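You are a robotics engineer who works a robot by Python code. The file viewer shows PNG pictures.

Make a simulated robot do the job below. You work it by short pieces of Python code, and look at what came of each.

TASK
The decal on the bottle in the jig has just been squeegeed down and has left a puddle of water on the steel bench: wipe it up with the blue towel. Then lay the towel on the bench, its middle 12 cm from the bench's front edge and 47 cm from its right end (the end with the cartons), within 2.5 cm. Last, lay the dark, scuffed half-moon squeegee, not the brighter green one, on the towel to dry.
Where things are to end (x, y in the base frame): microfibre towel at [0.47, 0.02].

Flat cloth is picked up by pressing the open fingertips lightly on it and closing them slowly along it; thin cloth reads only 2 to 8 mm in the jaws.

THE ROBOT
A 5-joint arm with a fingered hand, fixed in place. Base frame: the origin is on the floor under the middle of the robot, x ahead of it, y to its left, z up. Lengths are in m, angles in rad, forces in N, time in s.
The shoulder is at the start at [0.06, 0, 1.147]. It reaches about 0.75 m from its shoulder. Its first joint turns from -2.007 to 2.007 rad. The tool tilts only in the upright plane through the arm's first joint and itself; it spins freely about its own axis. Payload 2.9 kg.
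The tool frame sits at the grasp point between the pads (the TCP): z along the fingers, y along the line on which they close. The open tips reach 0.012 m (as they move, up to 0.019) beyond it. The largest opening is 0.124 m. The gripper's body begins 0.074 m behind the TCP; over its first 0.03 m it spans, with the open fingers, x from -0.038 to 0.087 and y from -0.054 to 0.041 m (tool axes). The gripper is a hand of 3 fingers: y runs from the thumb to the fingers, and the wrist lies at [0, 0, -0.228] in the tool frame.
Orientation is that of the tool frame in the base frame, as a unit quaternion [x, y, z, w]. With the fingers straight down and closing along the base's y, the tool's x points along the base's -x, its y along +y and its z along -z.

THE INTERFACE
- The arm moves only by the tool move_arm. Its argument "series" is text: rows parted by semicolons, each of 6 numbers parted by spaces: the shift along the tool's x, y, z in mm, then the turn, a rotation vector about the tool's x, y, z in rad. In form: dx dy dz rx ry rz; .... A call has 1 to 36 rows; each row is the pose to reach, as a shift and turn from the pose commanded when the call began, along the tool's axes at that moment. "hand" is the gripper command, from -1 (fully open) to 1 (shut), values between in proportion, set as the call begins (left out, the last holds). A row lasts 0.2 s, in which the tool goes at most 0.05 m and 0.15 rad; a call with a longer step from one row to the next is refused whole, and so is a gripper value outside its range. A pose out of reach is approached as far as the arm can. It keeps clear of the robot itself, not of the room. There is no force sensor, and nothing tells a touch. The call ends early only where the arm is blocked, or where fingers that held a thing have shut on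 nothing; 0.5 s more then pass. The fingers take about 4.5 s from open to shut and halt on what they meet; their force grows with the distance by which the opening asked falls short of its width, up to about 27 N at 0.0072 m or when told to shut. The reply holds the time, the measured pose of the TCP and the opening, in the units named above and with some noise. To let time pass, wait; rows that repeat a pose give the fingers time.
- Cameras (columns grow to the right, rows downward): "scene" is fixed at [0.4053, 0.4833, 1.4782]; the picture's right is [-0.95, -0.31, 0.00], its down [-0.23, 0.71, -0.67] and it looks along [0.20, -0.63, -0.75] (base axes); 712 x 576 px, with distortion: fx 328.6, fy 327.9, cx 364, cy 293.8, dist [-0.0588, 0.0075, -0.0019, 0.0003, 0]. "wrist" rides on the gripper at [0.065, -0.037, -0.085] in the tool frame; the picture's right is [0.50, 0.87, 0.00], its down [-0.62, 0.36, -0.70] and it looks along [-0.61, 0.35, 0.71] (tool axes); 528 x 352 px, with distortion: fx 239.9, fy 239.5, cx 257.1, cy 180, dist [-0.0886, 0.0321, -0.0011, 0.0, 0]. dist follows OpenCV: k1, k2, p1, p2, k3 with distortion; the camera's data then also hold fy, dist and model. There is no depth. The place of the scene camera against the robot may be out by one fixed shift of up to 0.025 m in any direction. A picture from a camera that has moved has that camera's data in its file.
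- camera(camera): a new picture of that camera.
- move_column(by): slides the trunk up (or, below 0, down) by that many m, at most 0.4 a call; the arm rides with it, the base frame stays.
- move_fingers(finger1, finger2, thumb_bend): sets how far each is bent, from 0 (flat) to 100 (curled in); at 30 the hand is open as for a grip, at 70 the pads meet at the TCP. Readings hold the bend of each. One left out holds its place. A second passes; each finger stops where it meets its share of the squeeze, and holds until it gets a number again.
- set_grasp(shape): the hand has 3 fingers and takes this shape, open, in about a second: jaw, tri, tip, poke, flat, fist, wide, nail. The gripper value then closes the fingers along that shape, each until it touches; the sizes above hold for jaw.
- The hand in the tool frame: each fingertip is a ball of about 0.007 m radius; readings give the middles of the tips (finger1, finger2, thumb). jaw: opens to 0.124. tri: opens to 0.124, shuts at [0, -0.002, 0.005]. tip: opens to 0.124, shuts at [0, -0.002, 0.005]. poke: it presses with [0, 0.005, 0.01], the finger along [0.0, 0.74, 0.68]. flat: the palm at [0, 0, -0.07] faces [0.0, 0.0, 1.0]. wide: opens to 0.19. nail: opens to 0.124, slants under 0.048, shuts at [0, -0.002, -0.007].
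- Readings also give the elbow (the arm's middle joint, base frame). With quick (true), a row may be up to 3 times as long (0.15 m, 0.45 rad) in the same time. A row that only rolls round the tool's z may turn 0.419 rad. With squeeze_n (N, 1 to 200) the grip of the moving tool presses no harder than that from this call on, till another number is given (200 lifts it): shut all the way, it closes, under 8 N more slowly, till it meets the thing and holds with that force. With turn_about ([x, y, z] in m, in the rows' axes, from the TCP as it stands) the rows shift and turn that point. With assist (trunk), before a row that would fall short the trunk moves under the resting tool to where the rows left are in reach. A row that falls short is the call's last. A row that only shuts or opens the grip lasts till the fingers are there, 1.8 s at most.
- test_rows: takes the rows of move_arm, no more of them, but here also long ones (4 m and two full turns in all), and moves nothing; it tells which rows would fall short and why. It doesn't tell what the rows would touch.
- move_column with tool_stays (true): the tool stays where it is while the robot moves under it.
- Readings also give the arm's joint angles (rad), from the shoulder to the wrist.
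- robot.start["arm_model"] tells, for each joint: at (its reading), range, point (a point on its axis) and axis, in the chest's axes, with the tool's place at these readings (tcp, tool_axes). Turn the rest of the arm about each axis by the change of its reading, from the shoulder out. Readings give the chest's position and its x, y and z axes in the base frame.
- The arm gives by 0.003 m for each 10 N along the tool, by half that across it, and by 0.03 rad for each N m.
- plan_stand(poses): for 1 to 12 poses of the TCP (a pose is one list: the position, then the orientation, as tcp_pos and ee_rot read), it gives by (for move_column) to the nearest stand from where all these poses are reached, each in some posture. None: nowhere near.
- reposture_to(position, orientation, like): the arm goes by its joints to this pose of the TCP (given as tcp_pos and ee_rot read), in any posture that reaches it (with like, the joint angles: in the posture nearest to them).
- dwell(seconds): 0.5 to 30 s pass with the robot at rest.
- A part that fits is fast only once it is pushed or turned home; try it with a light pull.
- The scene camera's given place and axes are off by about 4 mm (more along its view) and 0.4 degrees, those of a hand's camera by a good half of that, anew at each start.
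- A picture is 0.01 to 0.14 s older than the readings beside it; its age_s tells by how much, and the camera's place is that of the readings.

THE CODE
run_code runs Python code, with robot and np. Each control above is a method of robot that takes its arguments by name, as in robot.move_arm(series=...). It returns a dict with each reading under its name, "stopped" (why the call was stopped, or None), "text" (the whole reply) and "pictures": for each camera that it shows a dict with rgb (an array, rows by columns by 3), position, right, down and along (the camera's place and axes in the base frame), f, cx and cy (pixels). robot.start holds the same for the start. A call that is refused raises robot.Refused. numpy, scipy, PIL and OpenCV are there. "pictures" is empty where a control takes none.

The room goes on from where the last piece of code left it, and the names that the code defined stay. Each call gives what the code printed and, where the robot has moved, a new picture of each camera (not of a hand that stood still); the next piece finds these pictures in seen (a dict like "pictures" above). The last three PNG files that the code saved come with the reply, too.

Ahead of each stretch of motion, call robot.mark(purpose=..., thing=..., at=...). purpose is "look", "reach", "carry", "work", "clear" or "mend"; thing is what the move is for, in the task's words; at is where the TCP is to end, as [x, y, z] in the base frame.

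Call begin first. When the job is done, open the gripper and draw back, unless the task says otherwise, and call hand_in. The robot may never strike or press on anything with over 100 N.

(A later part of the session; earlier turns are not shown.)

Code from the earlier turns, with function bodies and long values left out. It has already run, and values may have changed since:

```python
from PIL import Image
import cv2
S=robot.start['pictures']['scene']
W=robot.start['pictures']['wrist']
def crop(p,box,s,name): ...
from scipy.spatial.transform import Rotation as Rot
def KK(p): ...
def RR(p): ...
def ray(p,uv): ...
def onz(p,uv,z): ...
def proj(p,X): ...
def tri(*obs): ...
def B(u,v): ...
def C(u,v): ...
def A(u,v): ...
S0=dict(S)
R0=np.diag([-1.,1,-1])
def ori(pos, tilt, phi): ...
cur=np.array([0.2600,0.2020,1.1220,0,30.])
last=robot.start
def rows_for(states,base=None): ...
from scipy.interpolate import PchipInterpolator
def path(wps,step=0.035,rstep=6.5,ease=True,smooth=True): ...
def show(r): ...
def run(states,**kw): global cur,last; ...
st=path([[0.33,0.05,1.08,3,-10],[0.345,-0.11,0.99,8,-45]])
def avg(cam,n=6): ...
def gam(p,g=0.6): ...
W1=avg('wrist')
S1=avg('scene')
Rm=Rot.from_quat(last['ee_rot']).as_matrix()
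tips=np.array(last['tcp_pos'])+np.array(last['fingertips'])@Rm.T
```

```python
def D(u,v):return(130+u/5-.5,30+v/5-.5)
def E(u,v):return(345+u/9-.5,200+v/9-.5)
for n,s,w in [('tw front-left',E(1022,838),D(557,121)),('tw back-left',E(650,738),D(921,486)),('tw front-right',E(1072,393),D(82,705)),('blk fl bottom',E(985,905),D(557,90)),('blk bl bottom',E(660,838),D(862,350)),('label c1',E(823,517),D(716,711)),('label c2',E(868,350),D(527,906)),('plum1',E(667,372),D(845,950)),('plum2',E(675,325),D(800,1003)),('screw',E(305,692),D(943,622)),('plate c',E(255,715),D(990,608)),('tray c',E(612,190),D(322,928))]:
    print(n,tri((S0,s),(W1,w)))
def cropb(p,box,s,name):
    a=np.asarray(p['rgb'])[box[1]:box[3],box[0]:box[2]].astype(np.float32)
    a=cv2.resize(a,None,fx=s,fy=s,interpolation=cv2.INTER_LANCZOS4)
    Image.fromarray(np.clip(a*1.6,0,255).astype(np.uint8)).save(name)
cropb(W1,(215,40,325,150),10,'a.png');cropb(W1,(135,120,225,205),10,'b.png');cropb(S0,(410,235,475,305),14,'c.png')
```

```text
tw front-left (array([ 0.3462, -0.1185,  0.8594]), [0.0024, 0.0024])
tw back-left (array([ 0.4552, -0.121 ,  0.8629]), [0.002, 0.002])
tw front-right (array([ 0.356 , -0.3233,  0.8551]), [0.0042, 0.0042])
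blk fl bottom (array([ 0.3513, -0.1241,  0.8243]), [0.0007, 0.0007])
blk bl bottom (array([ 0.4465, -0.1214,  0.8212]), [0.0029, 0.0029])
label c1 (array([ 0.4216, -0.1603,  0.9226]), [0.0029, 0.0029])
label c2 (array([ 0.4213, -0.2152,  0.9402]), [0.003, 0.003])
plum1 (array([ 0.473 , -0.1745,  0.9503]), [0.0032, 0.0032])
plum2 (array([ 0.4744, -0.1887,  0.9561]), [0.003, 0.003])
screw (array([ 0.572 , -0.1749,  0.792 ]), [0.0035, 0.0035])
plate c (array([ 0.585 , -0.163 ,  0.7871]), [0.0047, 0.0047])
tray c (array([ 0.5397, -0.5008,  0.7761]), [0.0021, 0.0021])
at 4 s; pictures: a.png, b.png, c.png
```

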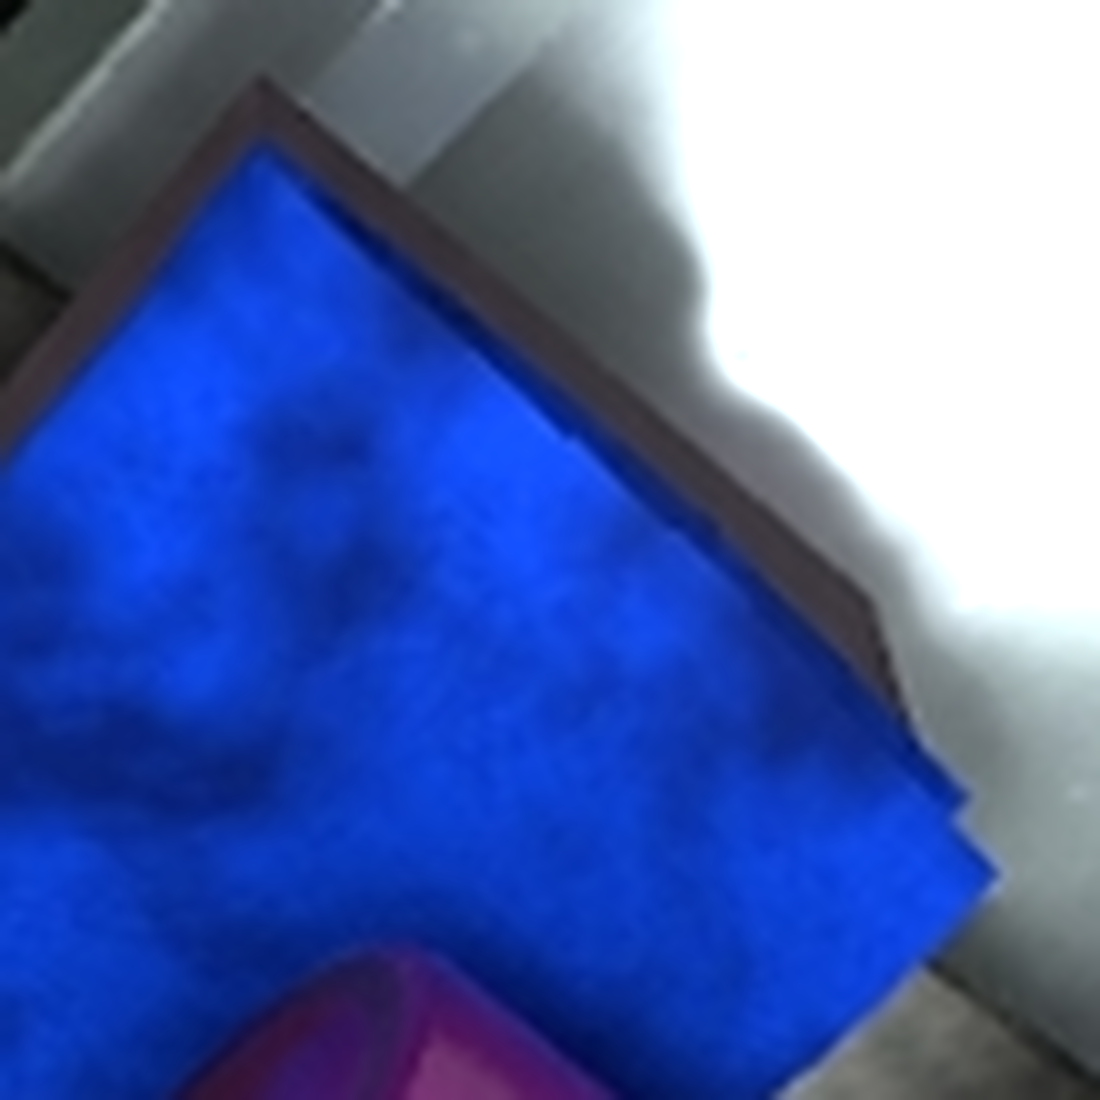

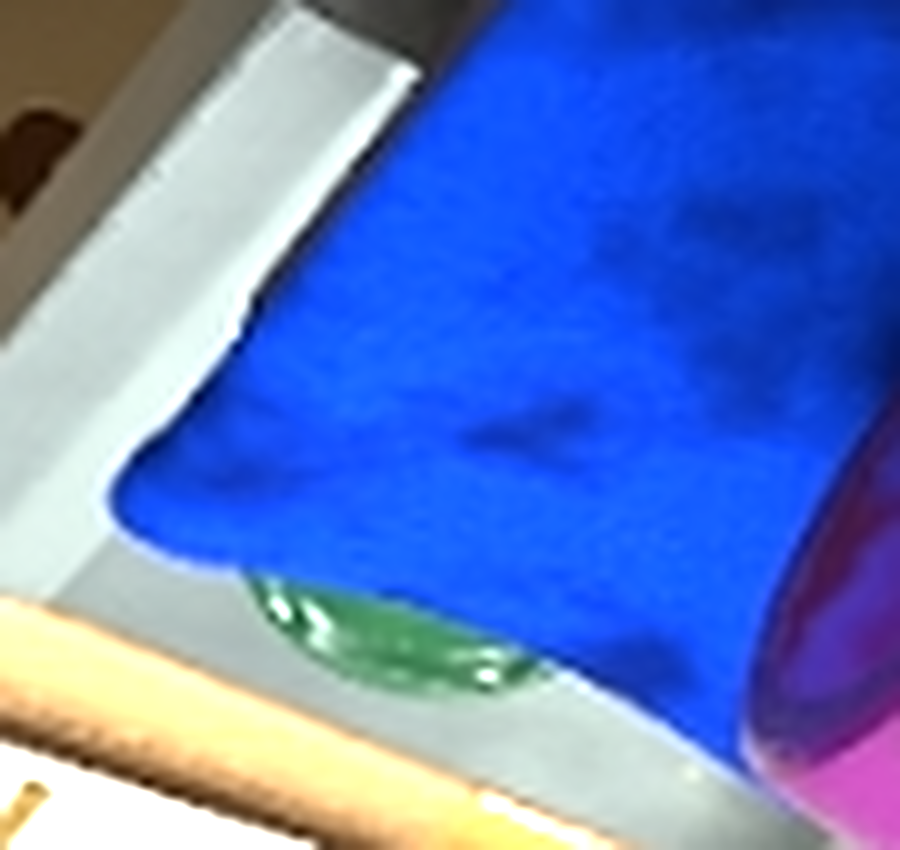

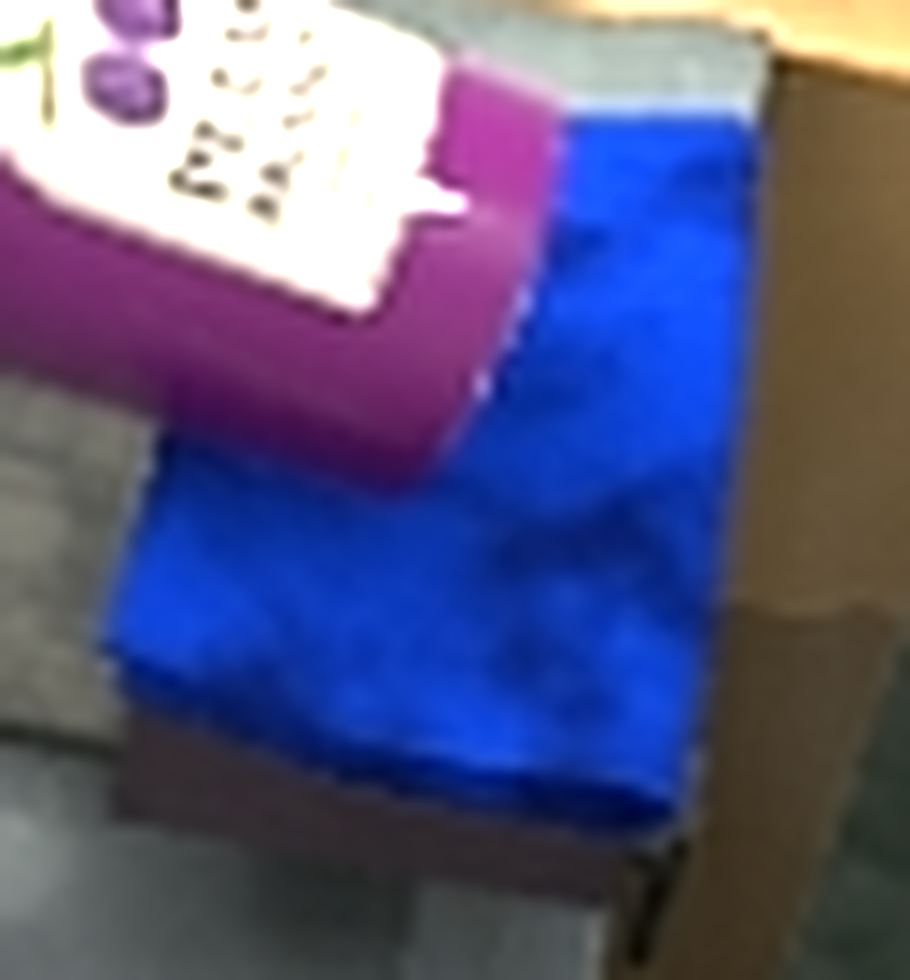

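```python
from scipy.optimize import least_squares
def adj(p,dt,dr,local=False):
    q=dict(p);R=RR(p)
    q['position']=np.array(p['position'])+(R@dt if local else dt)
    R2=R@Rot.from_rotvec(dr).as_matrix()
    q['right'],q['down'],q['along']=R2.T;return q
pairs=[(B(745,452),W,C(548,269)),(B(688,680),W,C(760,374)),(B(832,537),W,C(612,95)),(B(418,428),W,C(452,445)),(B(400,478),W,C(490,462)),(B(241,355),W,C(376,592)),(B(241,448),W,C(457,572)),(B(126,408),W,C(423,665)),
(E(650,738),W1,D(921,486)),(E(660,838),W1,D(862,350)),(E(823,517),W1,D(716,711)),(E(868,350),W1,D(527,906)),(E(667,372),W1,D(845,950)),(E(675,325),W1,D(800,1003)),(E(305,692),W1,D(943,622)),(E(612,190),W1,D(322,928))]
def F(u,v):return(420+u/8-.5,170+v/8-.5)
known=[(tips[0],F(316,858)),(tips[1],F(263,538)),(tips[2],F(650,740))]
Rs=Rot.from_quat(robot.start['ee_rot']).as_matrix()
tips0=np.array(robot.start['tcp_pos'])+np.array(robot.start['fingertips'])@Rs.T
print(proj(S,tips0),proj(W,tips0),proj(W1,tips))
crop(S0,(470,320,630,420),7,'a.png')
def res(x):
    s=adj(S0,x[:3],x[3:6]);out=[]
    for a,w,b in pairs:
        w=adj(w,x[6:9],x[9:12],True)
        o1,d1=ray(s,a);o2,d2=ray(w,b);n=np.cross(d1,d2);n/=np.linalg.norm(n)
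        out.append((o1-o2)@n/0.0012)
    for X,uv in known: out+=list((proj(s,X)[0]-uv)/1.2)
    return np.r_[out,x[:3]/0.01,x[3:6]/0.005,x[6:9]/0.002,x[9:12]/0.003]
sol=least_squares(res,np.zeros(12),x_scale=0.003,diff_step=None);cal=sol.x;print(cal.round(4),res(cal).round(1))
def cs(p):return adj(p,cal[:3],cal[3:6])
def cw(p):return adj(p,cal[6:9],cal[9:12],True)
for a,w,b in pairs+[(E(1022,838),W1,D(557,121)),(E(1072,393),W1,D(82,705))]: print(tri((cs(S0),a),(cw(w),b)))
```

```text
[[587.74039309 387.27723153]
 [489.38123751 362.9689582 ]
 [536.19607668 312.91743655]] [[405.60605549  92.70280073]
 [257.48365184 236.75837492]
 [106.92212261  92.46226649]] [[408.79176162  91.89992388]
 [260.14297007 235.21100433]
 [112.94554291  91.05376358]]
[ 0.001  -0.0045 -0.0105  0.0004  0.0026 -0.0009  0.0007  0.0017  0.0004
 -0.0003  0.0014  0.0011] [ 0.3 -0.3 -1.   2.3 -0.4 -1.3  0.9 -0.8 -1.2  0.6  0.1  0.2  0.4  0.
  1.1 -0.7  0.  -0.5  0.1  0.2 -0.5 -0.5  0.1 -0.5 -1.   0.1  0.5 -0.2
  0.4  0.8  0.2 -0.1  0.5  0.4]
(array([0.3951, 0.2283, 0.8408]), [0.0002, 0.0002])
(array([0.396 , 0.314 , 0.8385]), [0.0002, 0.0002])
(array([0.3528, 0.2282, 0.7822]), [0.0006, 0.0006])
(array([0.5278, 0.2376, 0.7812]), [0.0014, 0.0014])
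(array([0.5292, 0.2577, 0.7781]), [0.0002, 0.0002])
(array([0.6075, 0.237 , 0.8028]), [0.0008, 0.0008])
(array([0.5956, 0.2691, 0.7836]), [0.0006, 0.0006])
(array([0.6427, 0.2742, 0.8045]), [0.0005, 0.0005])
(array([ 0.4548, -0.1194,  0.8634]), [0.0007, 0.0007])
(array([ 0.4464, -0.1199,  0.8216]), [0.0004, 0.0004])
(array([ 0.4213, -0.1579,  0.923 ]), [0.0001, 0.0001])
(array([ 0.4202, -0.2106,  0.9416]), [0.0001, 0.0001])
(array([ 0.4713, -0.171 ,  0.9511]), [0.0002, 0.0002])
(array([ 0.4725, -0.1848,  0.957 ]), [0.0, 0.0])
(array([ 0.5693, -0.1718,  0.7947]), [0.0006, 0.0006])
(array([ 0.5351, -0.4875,  0.7829]), [0.0004, 0.0004])
(array([ 0.3473, -0.1188,  0.8566]), [0.0004, 0.0004])
(array([ 0.3559, -0.3153,  0.8591]), [0.0015, 0.0015])
at 4 s; pictures: a.png
```

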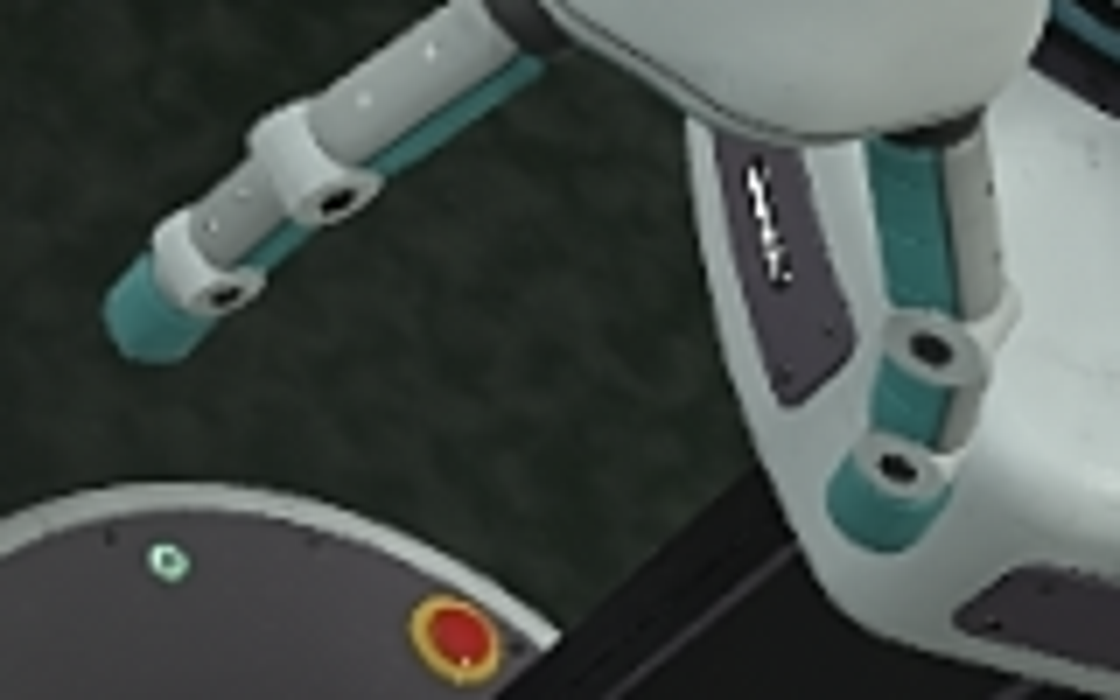

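```python
known+=[(tips0[1],(492.1,364.5)),(tips0[0],(596.4,391.2))]
sol=least_squares(res,np.zeros(12),x_scale=0.003);cal=sol.x;print(cal.round(4),res(cal).round(1))
for a,w,b in pairs+[(E(1022,838),W1,D(557,121)),(E(1072,393),W1,D(82,705))]: print(tri((cs(S0),a),(cw(w),b)))
Sc=cs(S0);Wc=cw(W1)
sil=[(Sc,E(*u)) for u in[(400,483),(550,535),(690,583),(800,622),(500,198),(600,238),(750,298),(900,358)]]+[(Wc,D(*u)) for u in[(680,560),(770,628),(900,740),(1030,838),(430,853),(527,918),(610,975),(720,1045)]]
rim=[(Wc,D(*u)) for u in[(615,520),(560,548),(500,603),(440,685),(405,760),(398,815)]]+[(Sc,E(*u)) for u in[(948,400),(935,475),(905,555),(870,612)]]
def bres(x):
    c=x[:3];a=np.array([1,x[3],x[4]]);a/=np.linalg.norm(a);r=x[5];o=[]
    for p,uv in sil:
        q,d=ray(p,uv);n=np.cross(a,d);n/=np.linalg.norm(n);o.append(abs((q-c)@n)-r)
    for p,uv in rim:
        q,d=ray(p,uv);X=q+d*((c-q)@a)/(d@a)
        u=np.cross(a,[0,1,0]);u/=np.linalg.norm(u);v=np.cross(a,u);th=np.linspace(0,2*np.pi,2000)
        P=c+(r-0.002)*(np.outer(np.cos(th),u)+np.outer(np.sin(th),v))-q
        o.append(np.min(np.linalg.norm(P-np.outer(P@d,d),axis=1)))
    return np.array(o)*1000
bs=least_squares(bres,[0.405,-0.195,0.9,0,0.3,0.04]);print(bs.x.round(4),bs.fun.round(1))
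```

```text
[ 0.0019 -0.0111 -0.0168  0.0008  0.0054 -0.0029 -0.0011  0.0015  0.0017
 -0.     -0.0002  0.0003] [ 0.7  0.1 -0.6  2.3 -0.3 -1.3  0.8 -0.9 -1.   0.9  0.2  0.1  0.2 -0.2
  1.  -1.  -0.2 -0.1 -0.1  0.2 -0.3 -0.2  0.1  0.1 -1.  -0.8  0.2 -1.1
 -1.7  0.2  1.1 -0.6 -0.6  0.7  0.9 -0.  -0.1  0.1]
(array([0.394 , 0.2253, 0.8456]), [0.0004, 0.0004])
(array([0.3948, 0.3095, 0.8434]), [0.0001, 0.0001])
(array([0.3522, 0.2251, 0.7882]), [0.0004, 0.0004])
(array([0.5243, 0.2344, 0.7872]), [0.0014, 0.0014])
(array([0.5256, 0.2541, 0.7841]), [0.0002, 0.0002])
(array([0.6026, 0.2338, 0.8085]), [0.0008, 0.0008])
(array([0.5908, 0.2653, 0.7896]), [0.0005, 0.0005])
(array([0.637 , 0.2704, 0.8103]), [0.0006, 0.0006])
(array([ 0.4531, -0.1214,  0.8632]), [0.0006, 0.0006])
(array([ 0.4446, -0.122 ,  0.8218]), [0.0005, 0.0005])
(array([ 0.4201, -0.1598,  0.9222]), [0.0001, 0.0001])
(array([ 0.4191, -0.2125,  0.9405]), [0.0, 0.0])
(array([ 0.4698, -0.1727,  0.9501]), [0.0001, 0.0001])
(array([ 0.471 , -0.1864,  0.956 ]), [0.0001, 0.0001])
(array([ 0.5663, -0.1734,  0.795 ]), [0.0006, 0.0006])
(array([ 0.5325, -0.4875,  0.7832]), [0.0006, 0.0006])
(array([ 0.3463, -0.1208,  0.8565]), [0.0007, 0.0007])
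(array([ 0.3549, -0.3178,  0.8579]), [0.0015, 0.0015])
[ 0.4015 -0.1973  0.8984  0.053   0.2402  0.0412] [ 0.4 -0.5 -1.5 -1.9  2.2  1.4  0.3 -0.7 -0.9  0.5  0.4  3.1 -1.3 -0.9
 -0.2 -0.1  0.5  0.8  1.4  1.2  0.3  0.6  1.7  0.7  0.2  0.9]
at 4 s; pictures: none, as the robot has not moved
```

```python
bc=np.array([0.401,-0.196,0.899]);ba=np.array([1,0.02,0.24]);ba/=np.linalg.norm(ba);br=0.041
def dbottle(P):
    v=P-bc;s=v@ba;rad=np.linalg.norm(v-np.outer(s,ba),axis=1)
    return np.hypot(np.maximum(-s,0),np.maximum(rad-br,0))
def clear(s,rt):
    R=ori(s[:3],s[3],s[4]);out=[]
    for a in (30,150,270):
        u=np.linspace(0,1,15);r=0.03+(rt-0.03)*u+0.008*np.sin(np.pi*u);z=-0.074+0.083*u
        P=np.c_[r*np.cos(np.radians(a)),r*np.sin(np.radians(a)),z]@R.T+s[:3]
        out.append(dbottle(P).min()-0.009)
    th=np.linspace(0,6.28,60);P=np.c_[0.04*np.cos(th),0.04*np.sin(th),-0.074+0*th]@R.T+s[:3]
    return np.round(np.r_[out,dbottle(P).min()]*1000)
st=path([[0.362,-0.126,0.955,3,5],[0.374,-0.143,0.905,1,20]],step=0.02,rstep=5.5)
cl=[clear(s,max(0.035,0.069-0.0025*i)) for i,s in enumerate(st)]
print(len(st),np.min(cl,0))
print(clear(np.array([0.377,-0.148,0.872,1,20]),0.035),clear(np.array([0.377,-0.148,0.865,1,20]),0.008))
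if np.min(cl)>8:
    r=run(st,hand=0.1);print(r['fingertips'])
```

```text
13 [58. 16. 16. 41.]
[50. 12. 13.  8.] [36.  7. 12.  2.]
{'stopped': None, 'clock': 6.8, 'tcp_pos': [0.3735, -0.1423, 0.9044], 'ee_rot': [0.086, 0.996, -0.004, 0.008], 'opening': 0.055, 'bend': [52.0, 52.0, 52.0], 'joint angles': [0.429, 0.78, 0.0, 2.002, 0.0, 0.344, -1.827], 'chest position': [0.0011, 0.0008, 1.1467]}
err mm [-0.5  0.7 -0.6] rot [-0.002  0.001  0.002]
[[0.0306, 0.0174, 0.0054], [-0.0299, 0.0173, 0.0049], [-0.0003, -0.0346, 0.0047]]
at 7 s; pictures: scene, wrist
```

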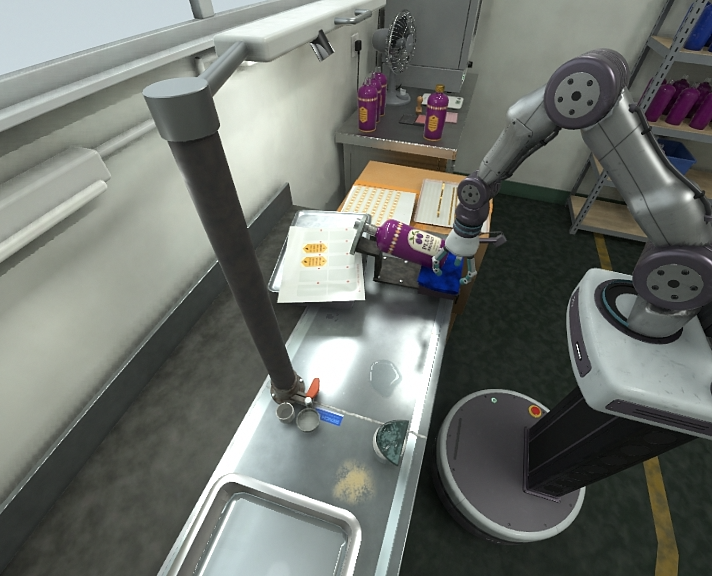

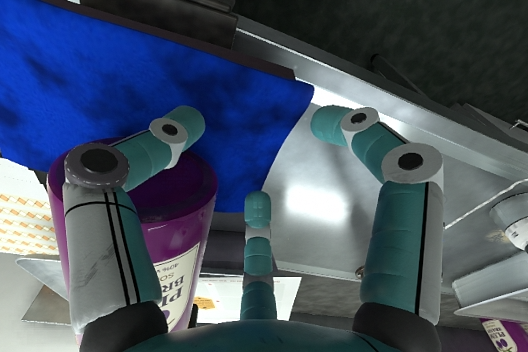

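```python
W2=avg('wrist');S2=avg('scene')
crop(gam(W2,0.7),(0,0,528,352),3,'a.png');crop(gam(S2,0.7),(410,200,510,305),10,'b.png')
W2c=cw(W2)
print(tri((Wc,D(557,121)),(W2c,(313,85))),tri((Wc,D(921,486)),(W2c,(254,213))))
print(tri((Sc,E(1022,838)),(W2c,(313,85))))
```

```text
(array([ 0.3464, -0.1209,  0.8549]), [0.0003, 0.0003]) (array([ 0.4478, -0.1196,  0.8722]), [0.0014, 0.0014])
(array([ 0.3465, -0.1215,  0.8563]), [0.0003, 0.0003])
at 7 s; pictures: a.png, b.png
```

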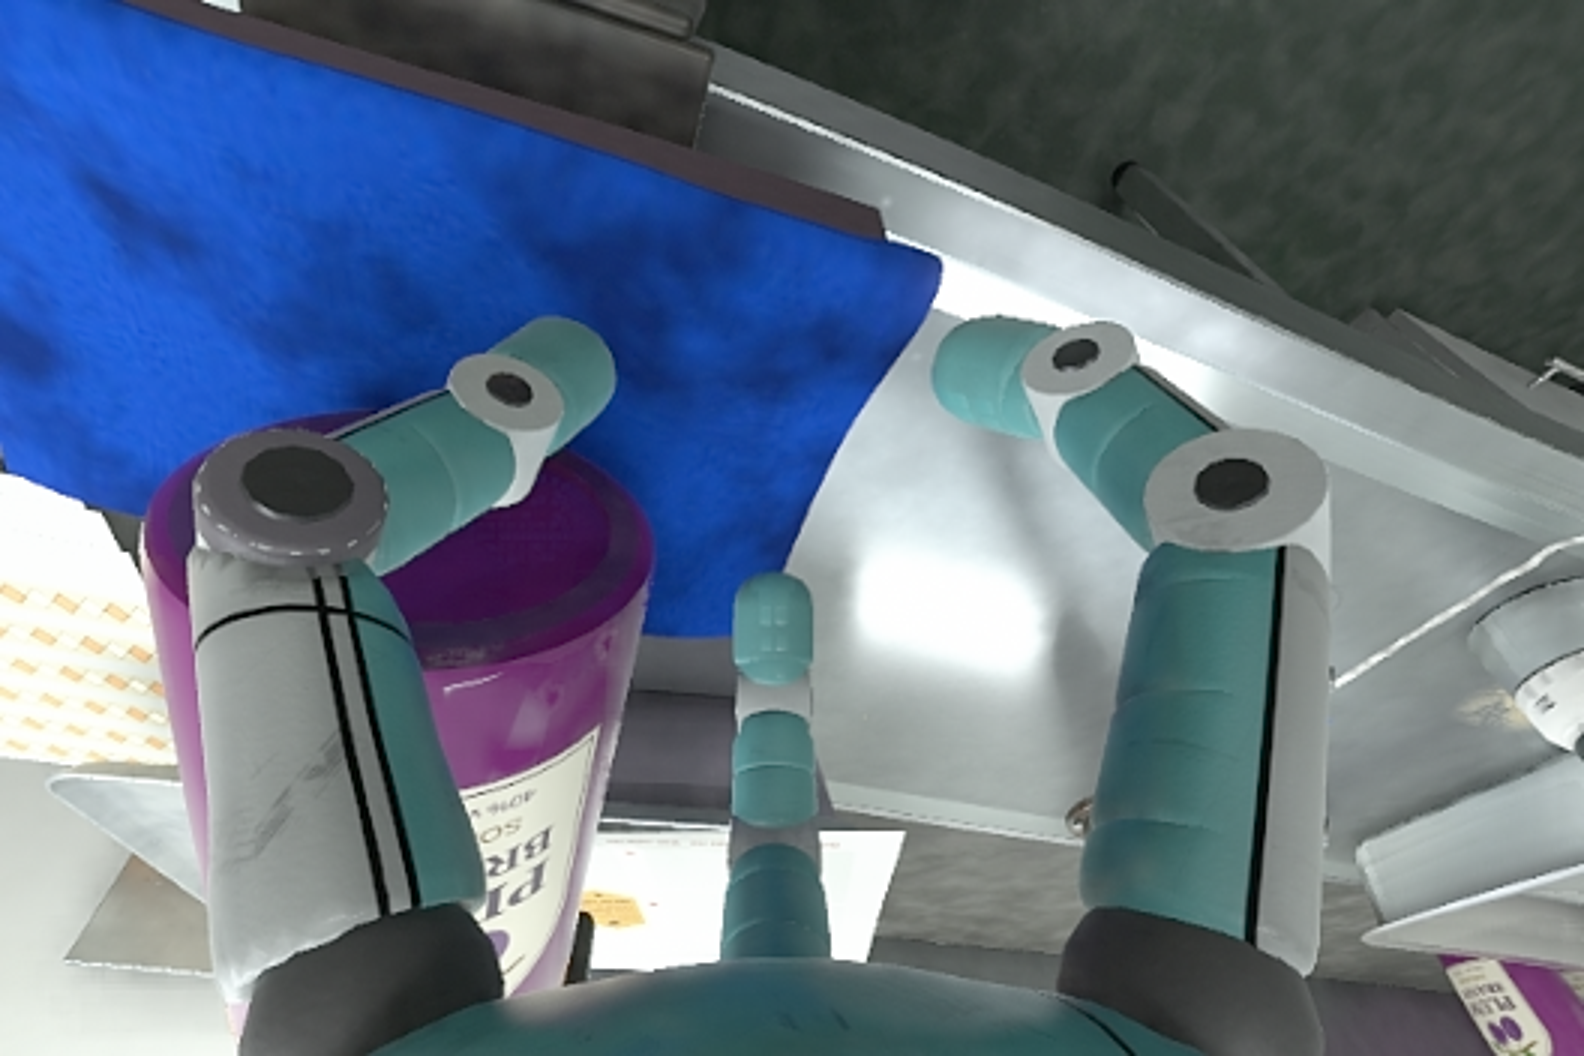

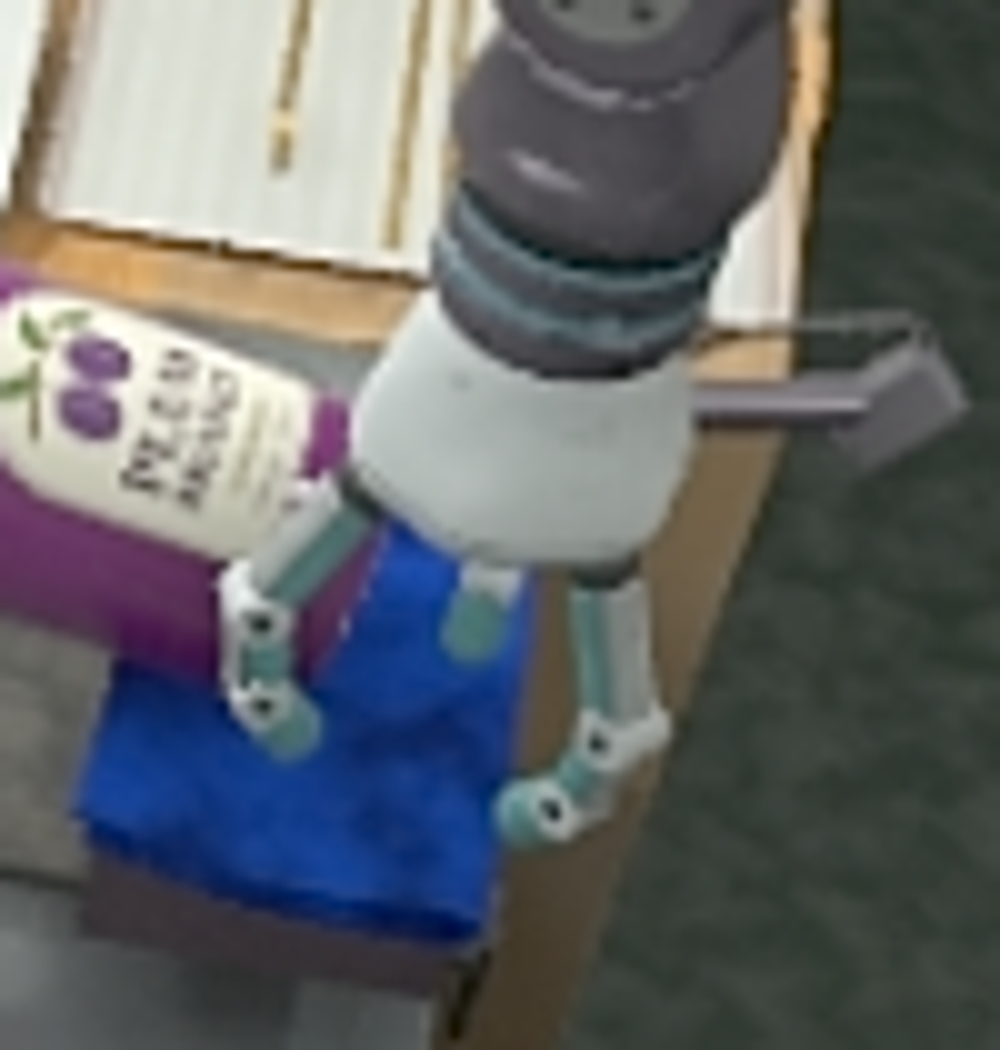

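```python
def ortho(p,xr,yr,z,res=0.0005):
    xs=np.arange(xr[1],xr[0],-res);ys=np.arange(yr[1],yr[0],-res)
    Y,X=np.meshgrid(ys,xs);P=np.c_[X.ravel(),Y.ravel(),np.full(X.size,z)]
    c=(P-p['position'])@RR(p);x=c[:,0]/c[:,2];y=c[:,1]/c[:,2];r2=x*x+y*y;k=p['dist']
    f=1+k[0]*r2+k[1]*r2*r2
    u=(x*f+2*k[2]*x*y+k[3]*(r2+2*x*x))*p['f']+p['cx'];v=(y*f+k[2]*(r2+2*y*y)+2*k[3]*x*y)*p['fy']+p['cy']
    u[c[:,2]<=0]=-10
    return cv2.remap(np.asarray(p['rgb']).astype(np.float32),u.reshape(X.shape).astype(np.float32),v.reshape(X.shape).astype(np.float32),cv2.INTER_CUBIC)
from scipy.ndimage import gaussian_filter as gf
for xr,yr in [((0.352,0.385),(-0.16,-0.128)),((0.352,0.385),(-0.195,-0.16)),((0.385,0.42),(-0.155,-0.13)),((0.352,0.38),(-0.24,-0.2))]:
    sc=[];zs=np.arange(0.845,0.88,0.001)
    for z in zs:
        a=ortho(Wc,xr,yr,z)[...,2];b=ortho(W2c,xr,yr,z)[...,2]
        a=gf(a,1.5)-gf(a,12);b=gf(b,1.5)-gf(b,12);sc.append(np.corrcoef(a.ravel(),b.ravel())[0,1])
    print(xr,yr,zs[np.argmax(sc)].round(4),np.max(sc).round(2))
def T3(u,v):return(u/3-.5,v/3-.5)
sil+=[(W2c,T3(*u)) for u in[(645,620),(618,730),(590,840),(148,600),(172,730)]]
rim+=[(W2c,T3(*u)) for u in[(640,500),(590,458),(340,412),(190,465),(150,505)]]
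sil=[s for s in sil if s[0] is not Sc]
bs=least_squares(bres,bs.x);print(bs.x.round(4),bs.fun.round(1))
Image.fromarray(np.clip(np.hstack([ortho(q,(0.32,0.48),(-0.33,-0.10),0.864) for q in(Wc,W2c)])*1.4,0,255).astype(np.uint8)).save('a.png')
```

```text
(0.352, 0.385) (-0.16, -0.128) 0.865 0.88
(0.352, 0.385) (-0.195, -0.16) 0.865 0.8
(0.385, 0.42) (-0.155, -0.13) 0.861 0.82
(0.352, 0.38) (-0.24, -0.2) 0.865 0.89
[ 0.4019 -0.1978  0.8983  0.0567  0.2186  0.0412] [-0.9  0.2 -0.4  1.7 -1.3 -0.4  0.7  1.4 -0.2 -0.1 -0.3 -0.4  0.6  0.3
  0.2  0.9  1.   0.6  0.2  0.6  0.2  0.3  0.8  0.2  0.7  1.2  0.8  0.3]
at 7 s; pictures: a.png
```

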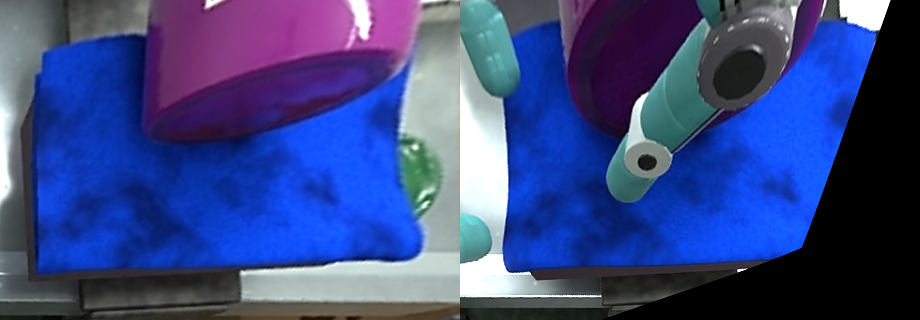

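```python
robot.mark(purpose='reach',thing='blue towel',at=[0.377,-0.149,0.866])
st=np.array([[0.375,-0.145,0.896,1,20],[0.3765,-0.148,0.885,1,20],[0.377,-0.149,0.876,1,20],[0.377,-0.149,0.870,1,20],[0.377,-0.149,0.866,1,20]])
r=run(st);print(r['fingertips'])
W3=avg('wrist');S3=avg('scene')
print(W3['position']-ori(cur[:3],cur[3],cur[4])@[0.065,-0.037,-0.085]-cur[:3], W2['position']-ori([0.374,-0.143],1,20)@[0.065,-0.037,-0.085]-[0.374,-0.143,0.905])
crop(gam(W3,0.7),(0,0,528,352),3,'a.png');crop(gam(S3,0.7),(410,200,510,305),10,'b.png')
```

```text
{'stopped': None, 'clock': 8.0, 'tcp_pos': [0.3775, -0.1505, 0.8677], 'ee_rot': [0.088, 0.996, -0.004, 0.009], 'opening': 0.0551, 'bend': [52.0, 53.0, 52.0], 'joint angles': [0.442, 0.902, 0.0, 1.951, 0.0, 0.269, -1.838], 'chest position': [0.0003, 0.001, 1.1469]}
err mm [ 0.5 -1.5  1.7] rot [-0.002 -0.001 -0.002]
[[0.0306, 0.0174, 0.0054], [-0.0298, 0.0172, 0.0052], [-0.0003, -0.0346, 0.0047]]
[-0.00022728 -0.00087685  0.00073876] [-0.00131991 -0.00126069 -0.00045023]
at 8 s; pictures: scene, wrist, a.png, b.png
```

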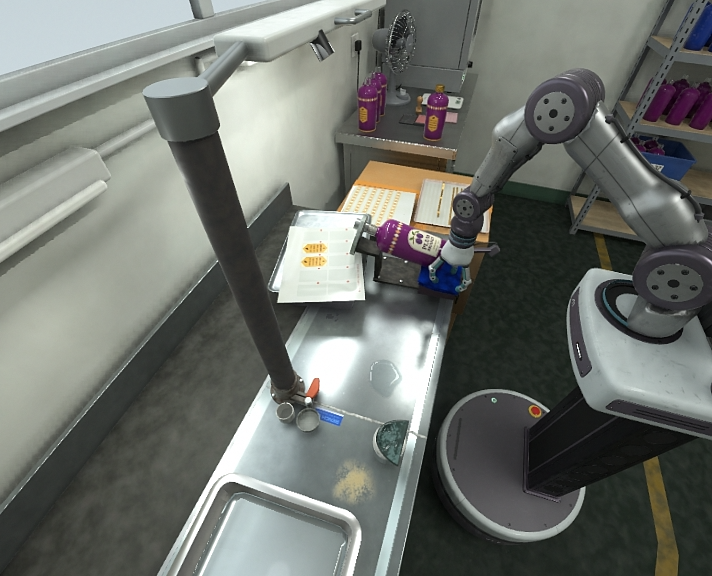

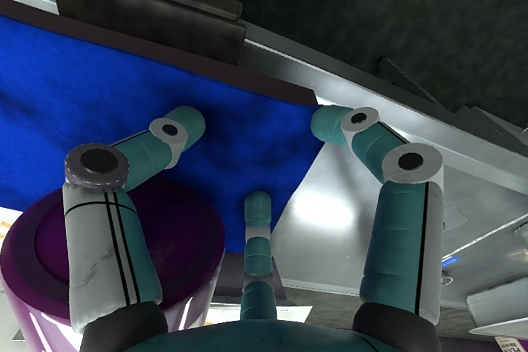

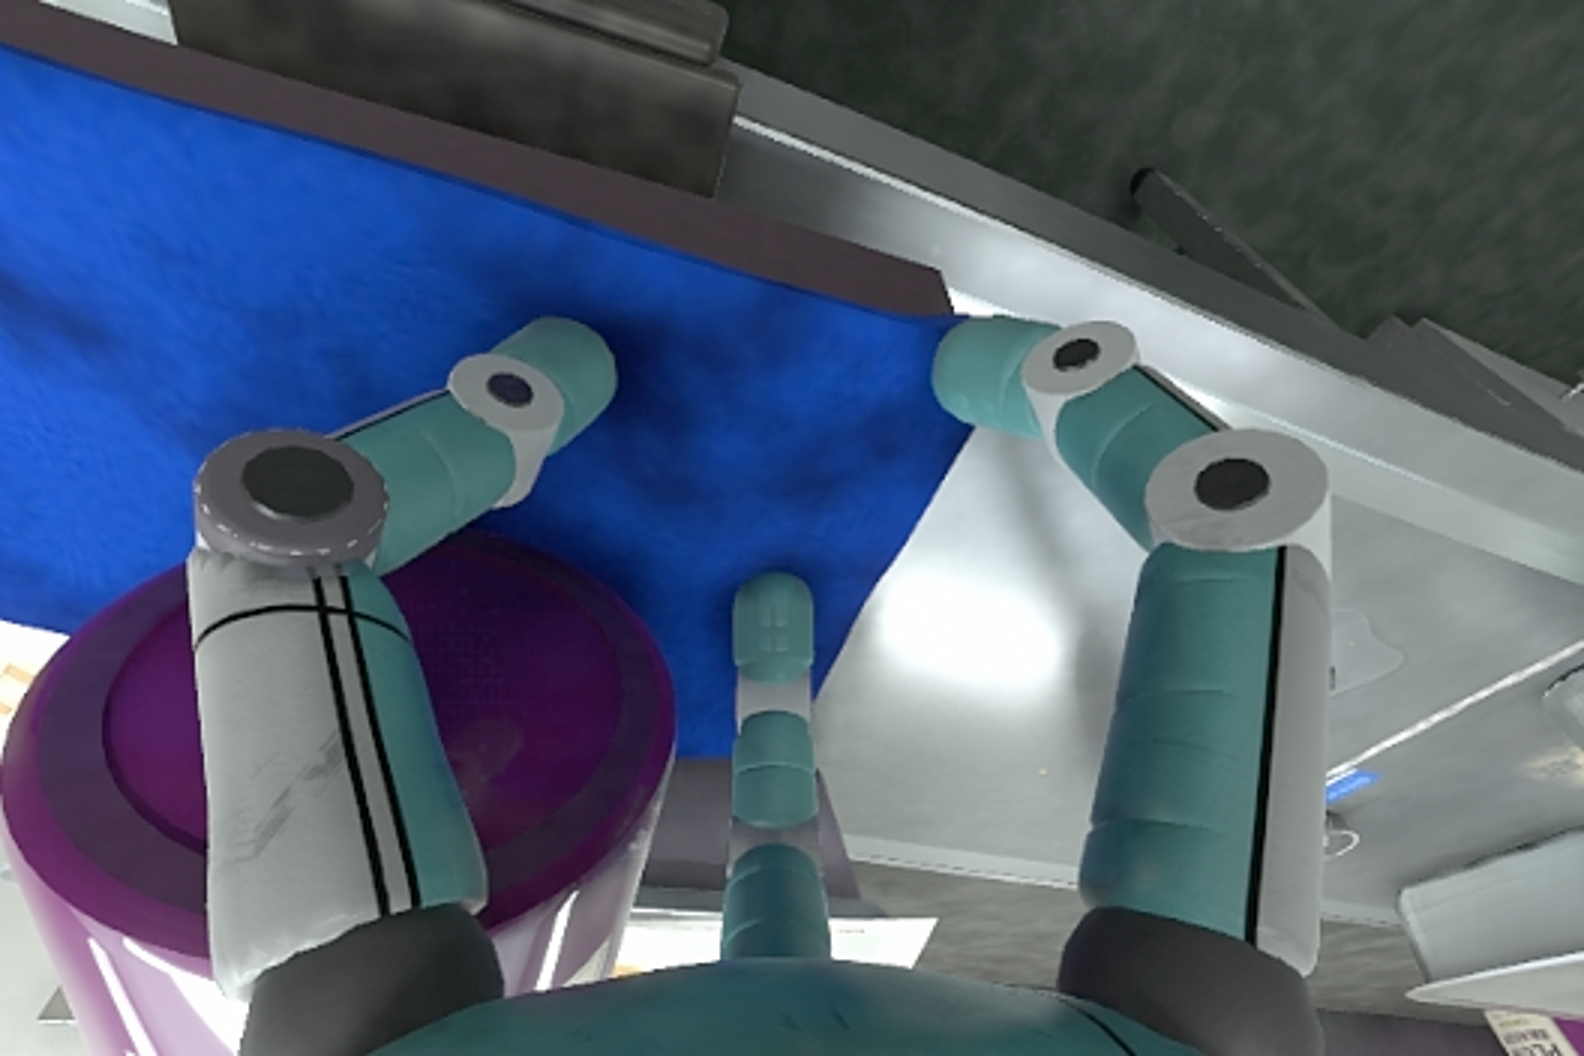

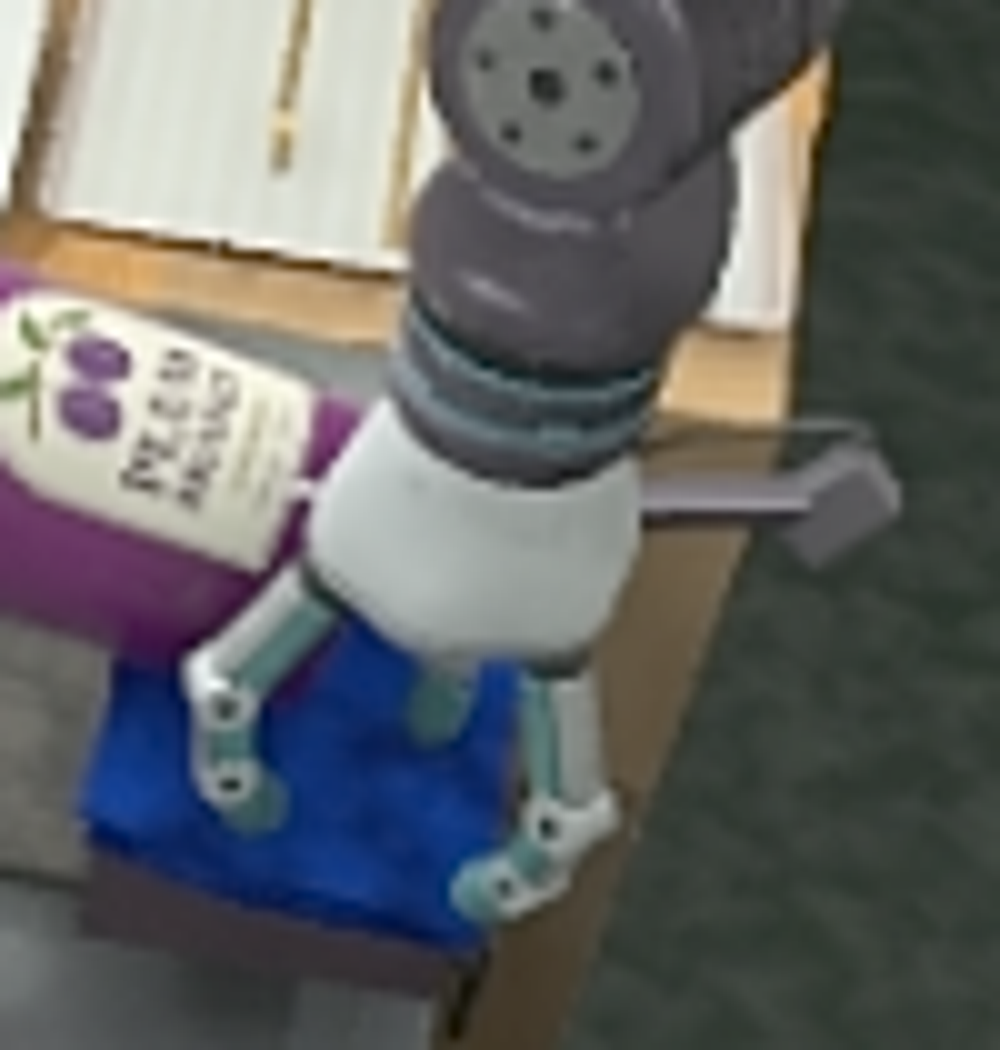

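```python
st=np.array([[0.3765,-0.1485,0.864,1,20]]*13)
r=run(st,hand=1);print(r['fingertips'])
def look(box=(410,200,510,305),s=10):
    w=avg('wrist');sc=avg('scene')
    print('cam err mm',((w['position']-ori(cur[:3],cur[3],cur[4])@[0.065,-0.037,-0.085]-cur[:3])*1000).round(1))
    crop(gam(w,0.7),(0,0,528,352),3,'a.png');crop(gam(sc,0.7),box,s,'b.png');return w,sc
W4,S4=look()
```

```text
{'stopped': None, 'clock': 10.7, 'tcp_pos': [0.3767, -0.1513, 0.869], 'ee_rot': [0.088, 0.996, -0.004, 0.01], 'opening': 0.0249, 'bend': [73.0, 67.0, 62.0], 'joint angles': [0.443, 0.902, 0.0, 1.951, 0.0, 0.265, -1.838], 'chest position': [-0.0016, -0.0009, 1.1474]}
err mm [ 0.2 -2.8  5. ] rot [-0.002 -0.003 -0.002]
[[0.0024, 0.0019, -0.0002], [-0.0125, 0.007, 0.002], [0.0, -0.0145, 0.0015]]
cam err mm [ 1.5 -4.3  2.9]
at 11 s; pictures: scene, wrist, a.png, b.png
```

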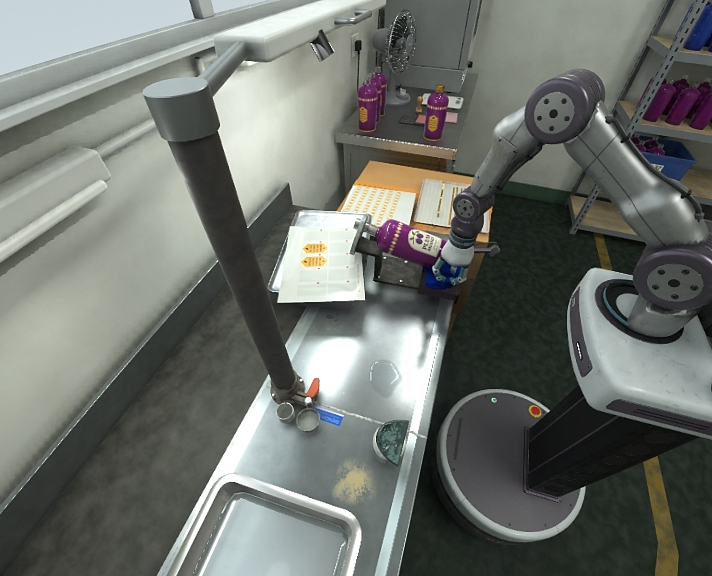

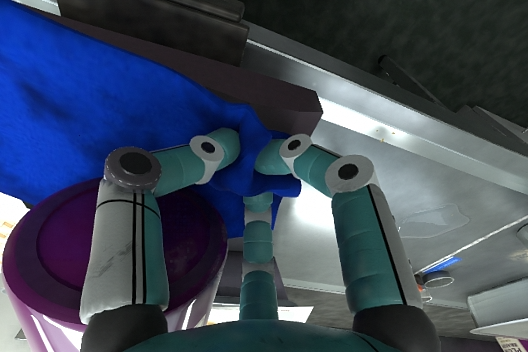

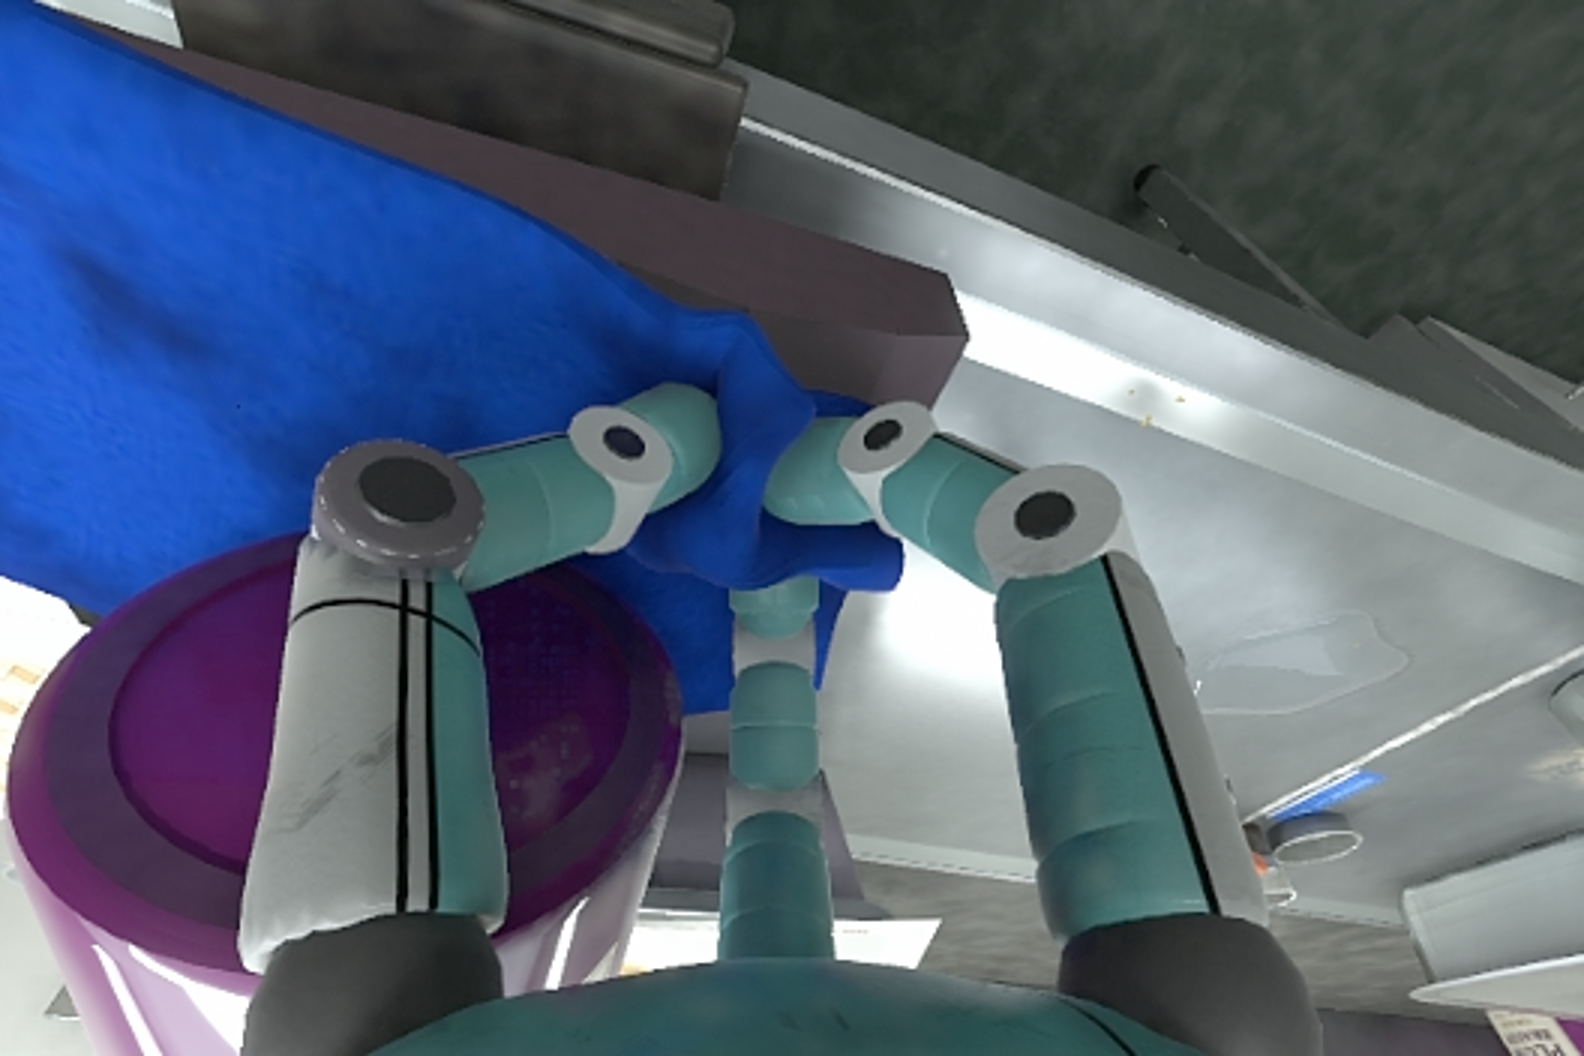

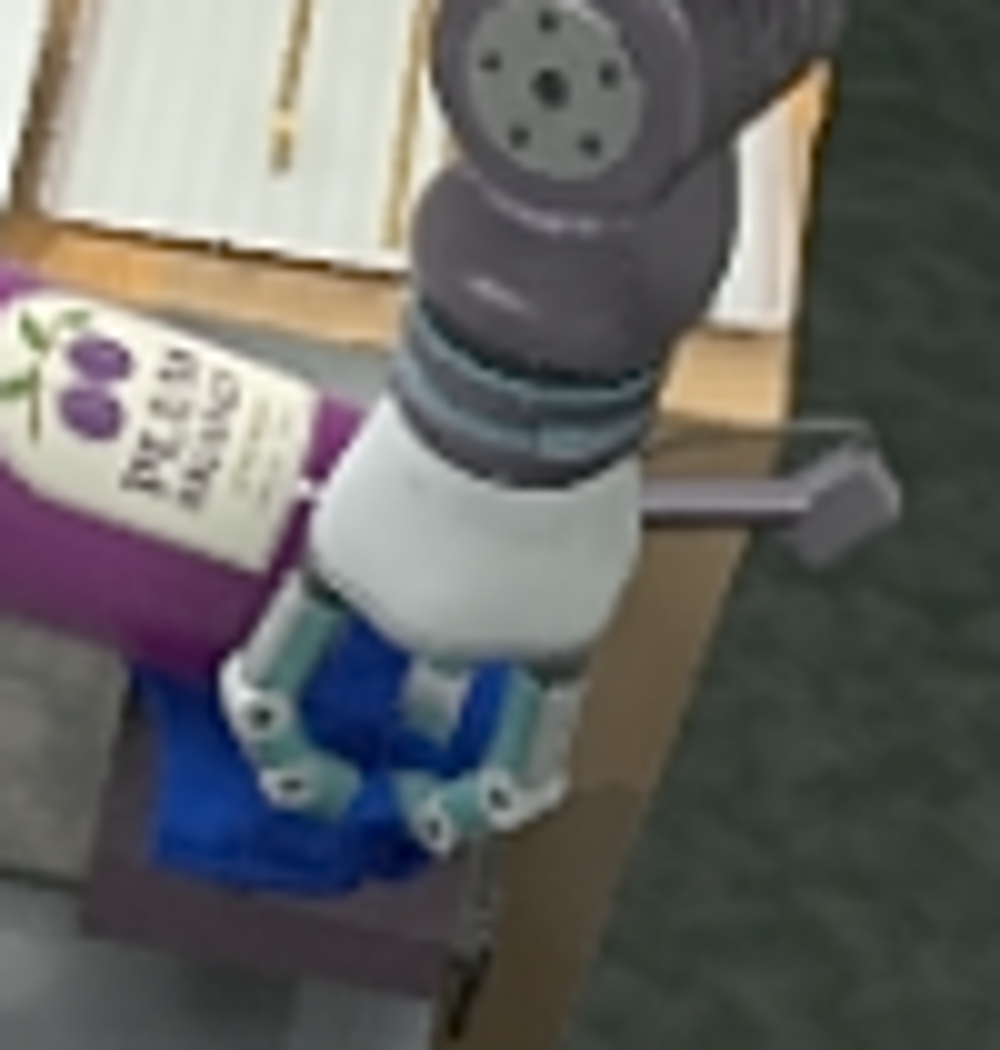

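```python
robot.mark(purpose='carry',thing='blue towel',at=[0.47,0.06,0.80])
st=path([[0.368,-0.140,0.880,1,20],[0.350,-0.095,0.895,0,20]],step=0.012)
r=run(st);print(r['fingertips'])
W5,S5=look((370,190,520,330),7)
```

```text
{'stopped': None, 'clock': 12.7, 'tcp_pos': [0.3494, -0.0963, 0.8958], 'ee_rot': [0.09, 0.996, 0.001, -0.003], 'opening': 0.0222, 'bend': [73.0, 67.0, 62.0], 'joint angles': [0.323, 0.756, 0.0, 2.171, 0.0, 0.218, -1.716], 'chest position': [0.0005, 0.0001, 1.1474]}
err mm [-0.6 -1.3  0.8] rot [ 0.003  0.006 -0.006]
[[0.0025, 0.0017, 0.0012], [-0.0125, 0.007, 0.002], [0.0, -0.0145, 0.0015]]
cam err mm [ 0.7 -1.3  0.1]
at 13 s; pictures: scene, wrist, a.png, b.png
```

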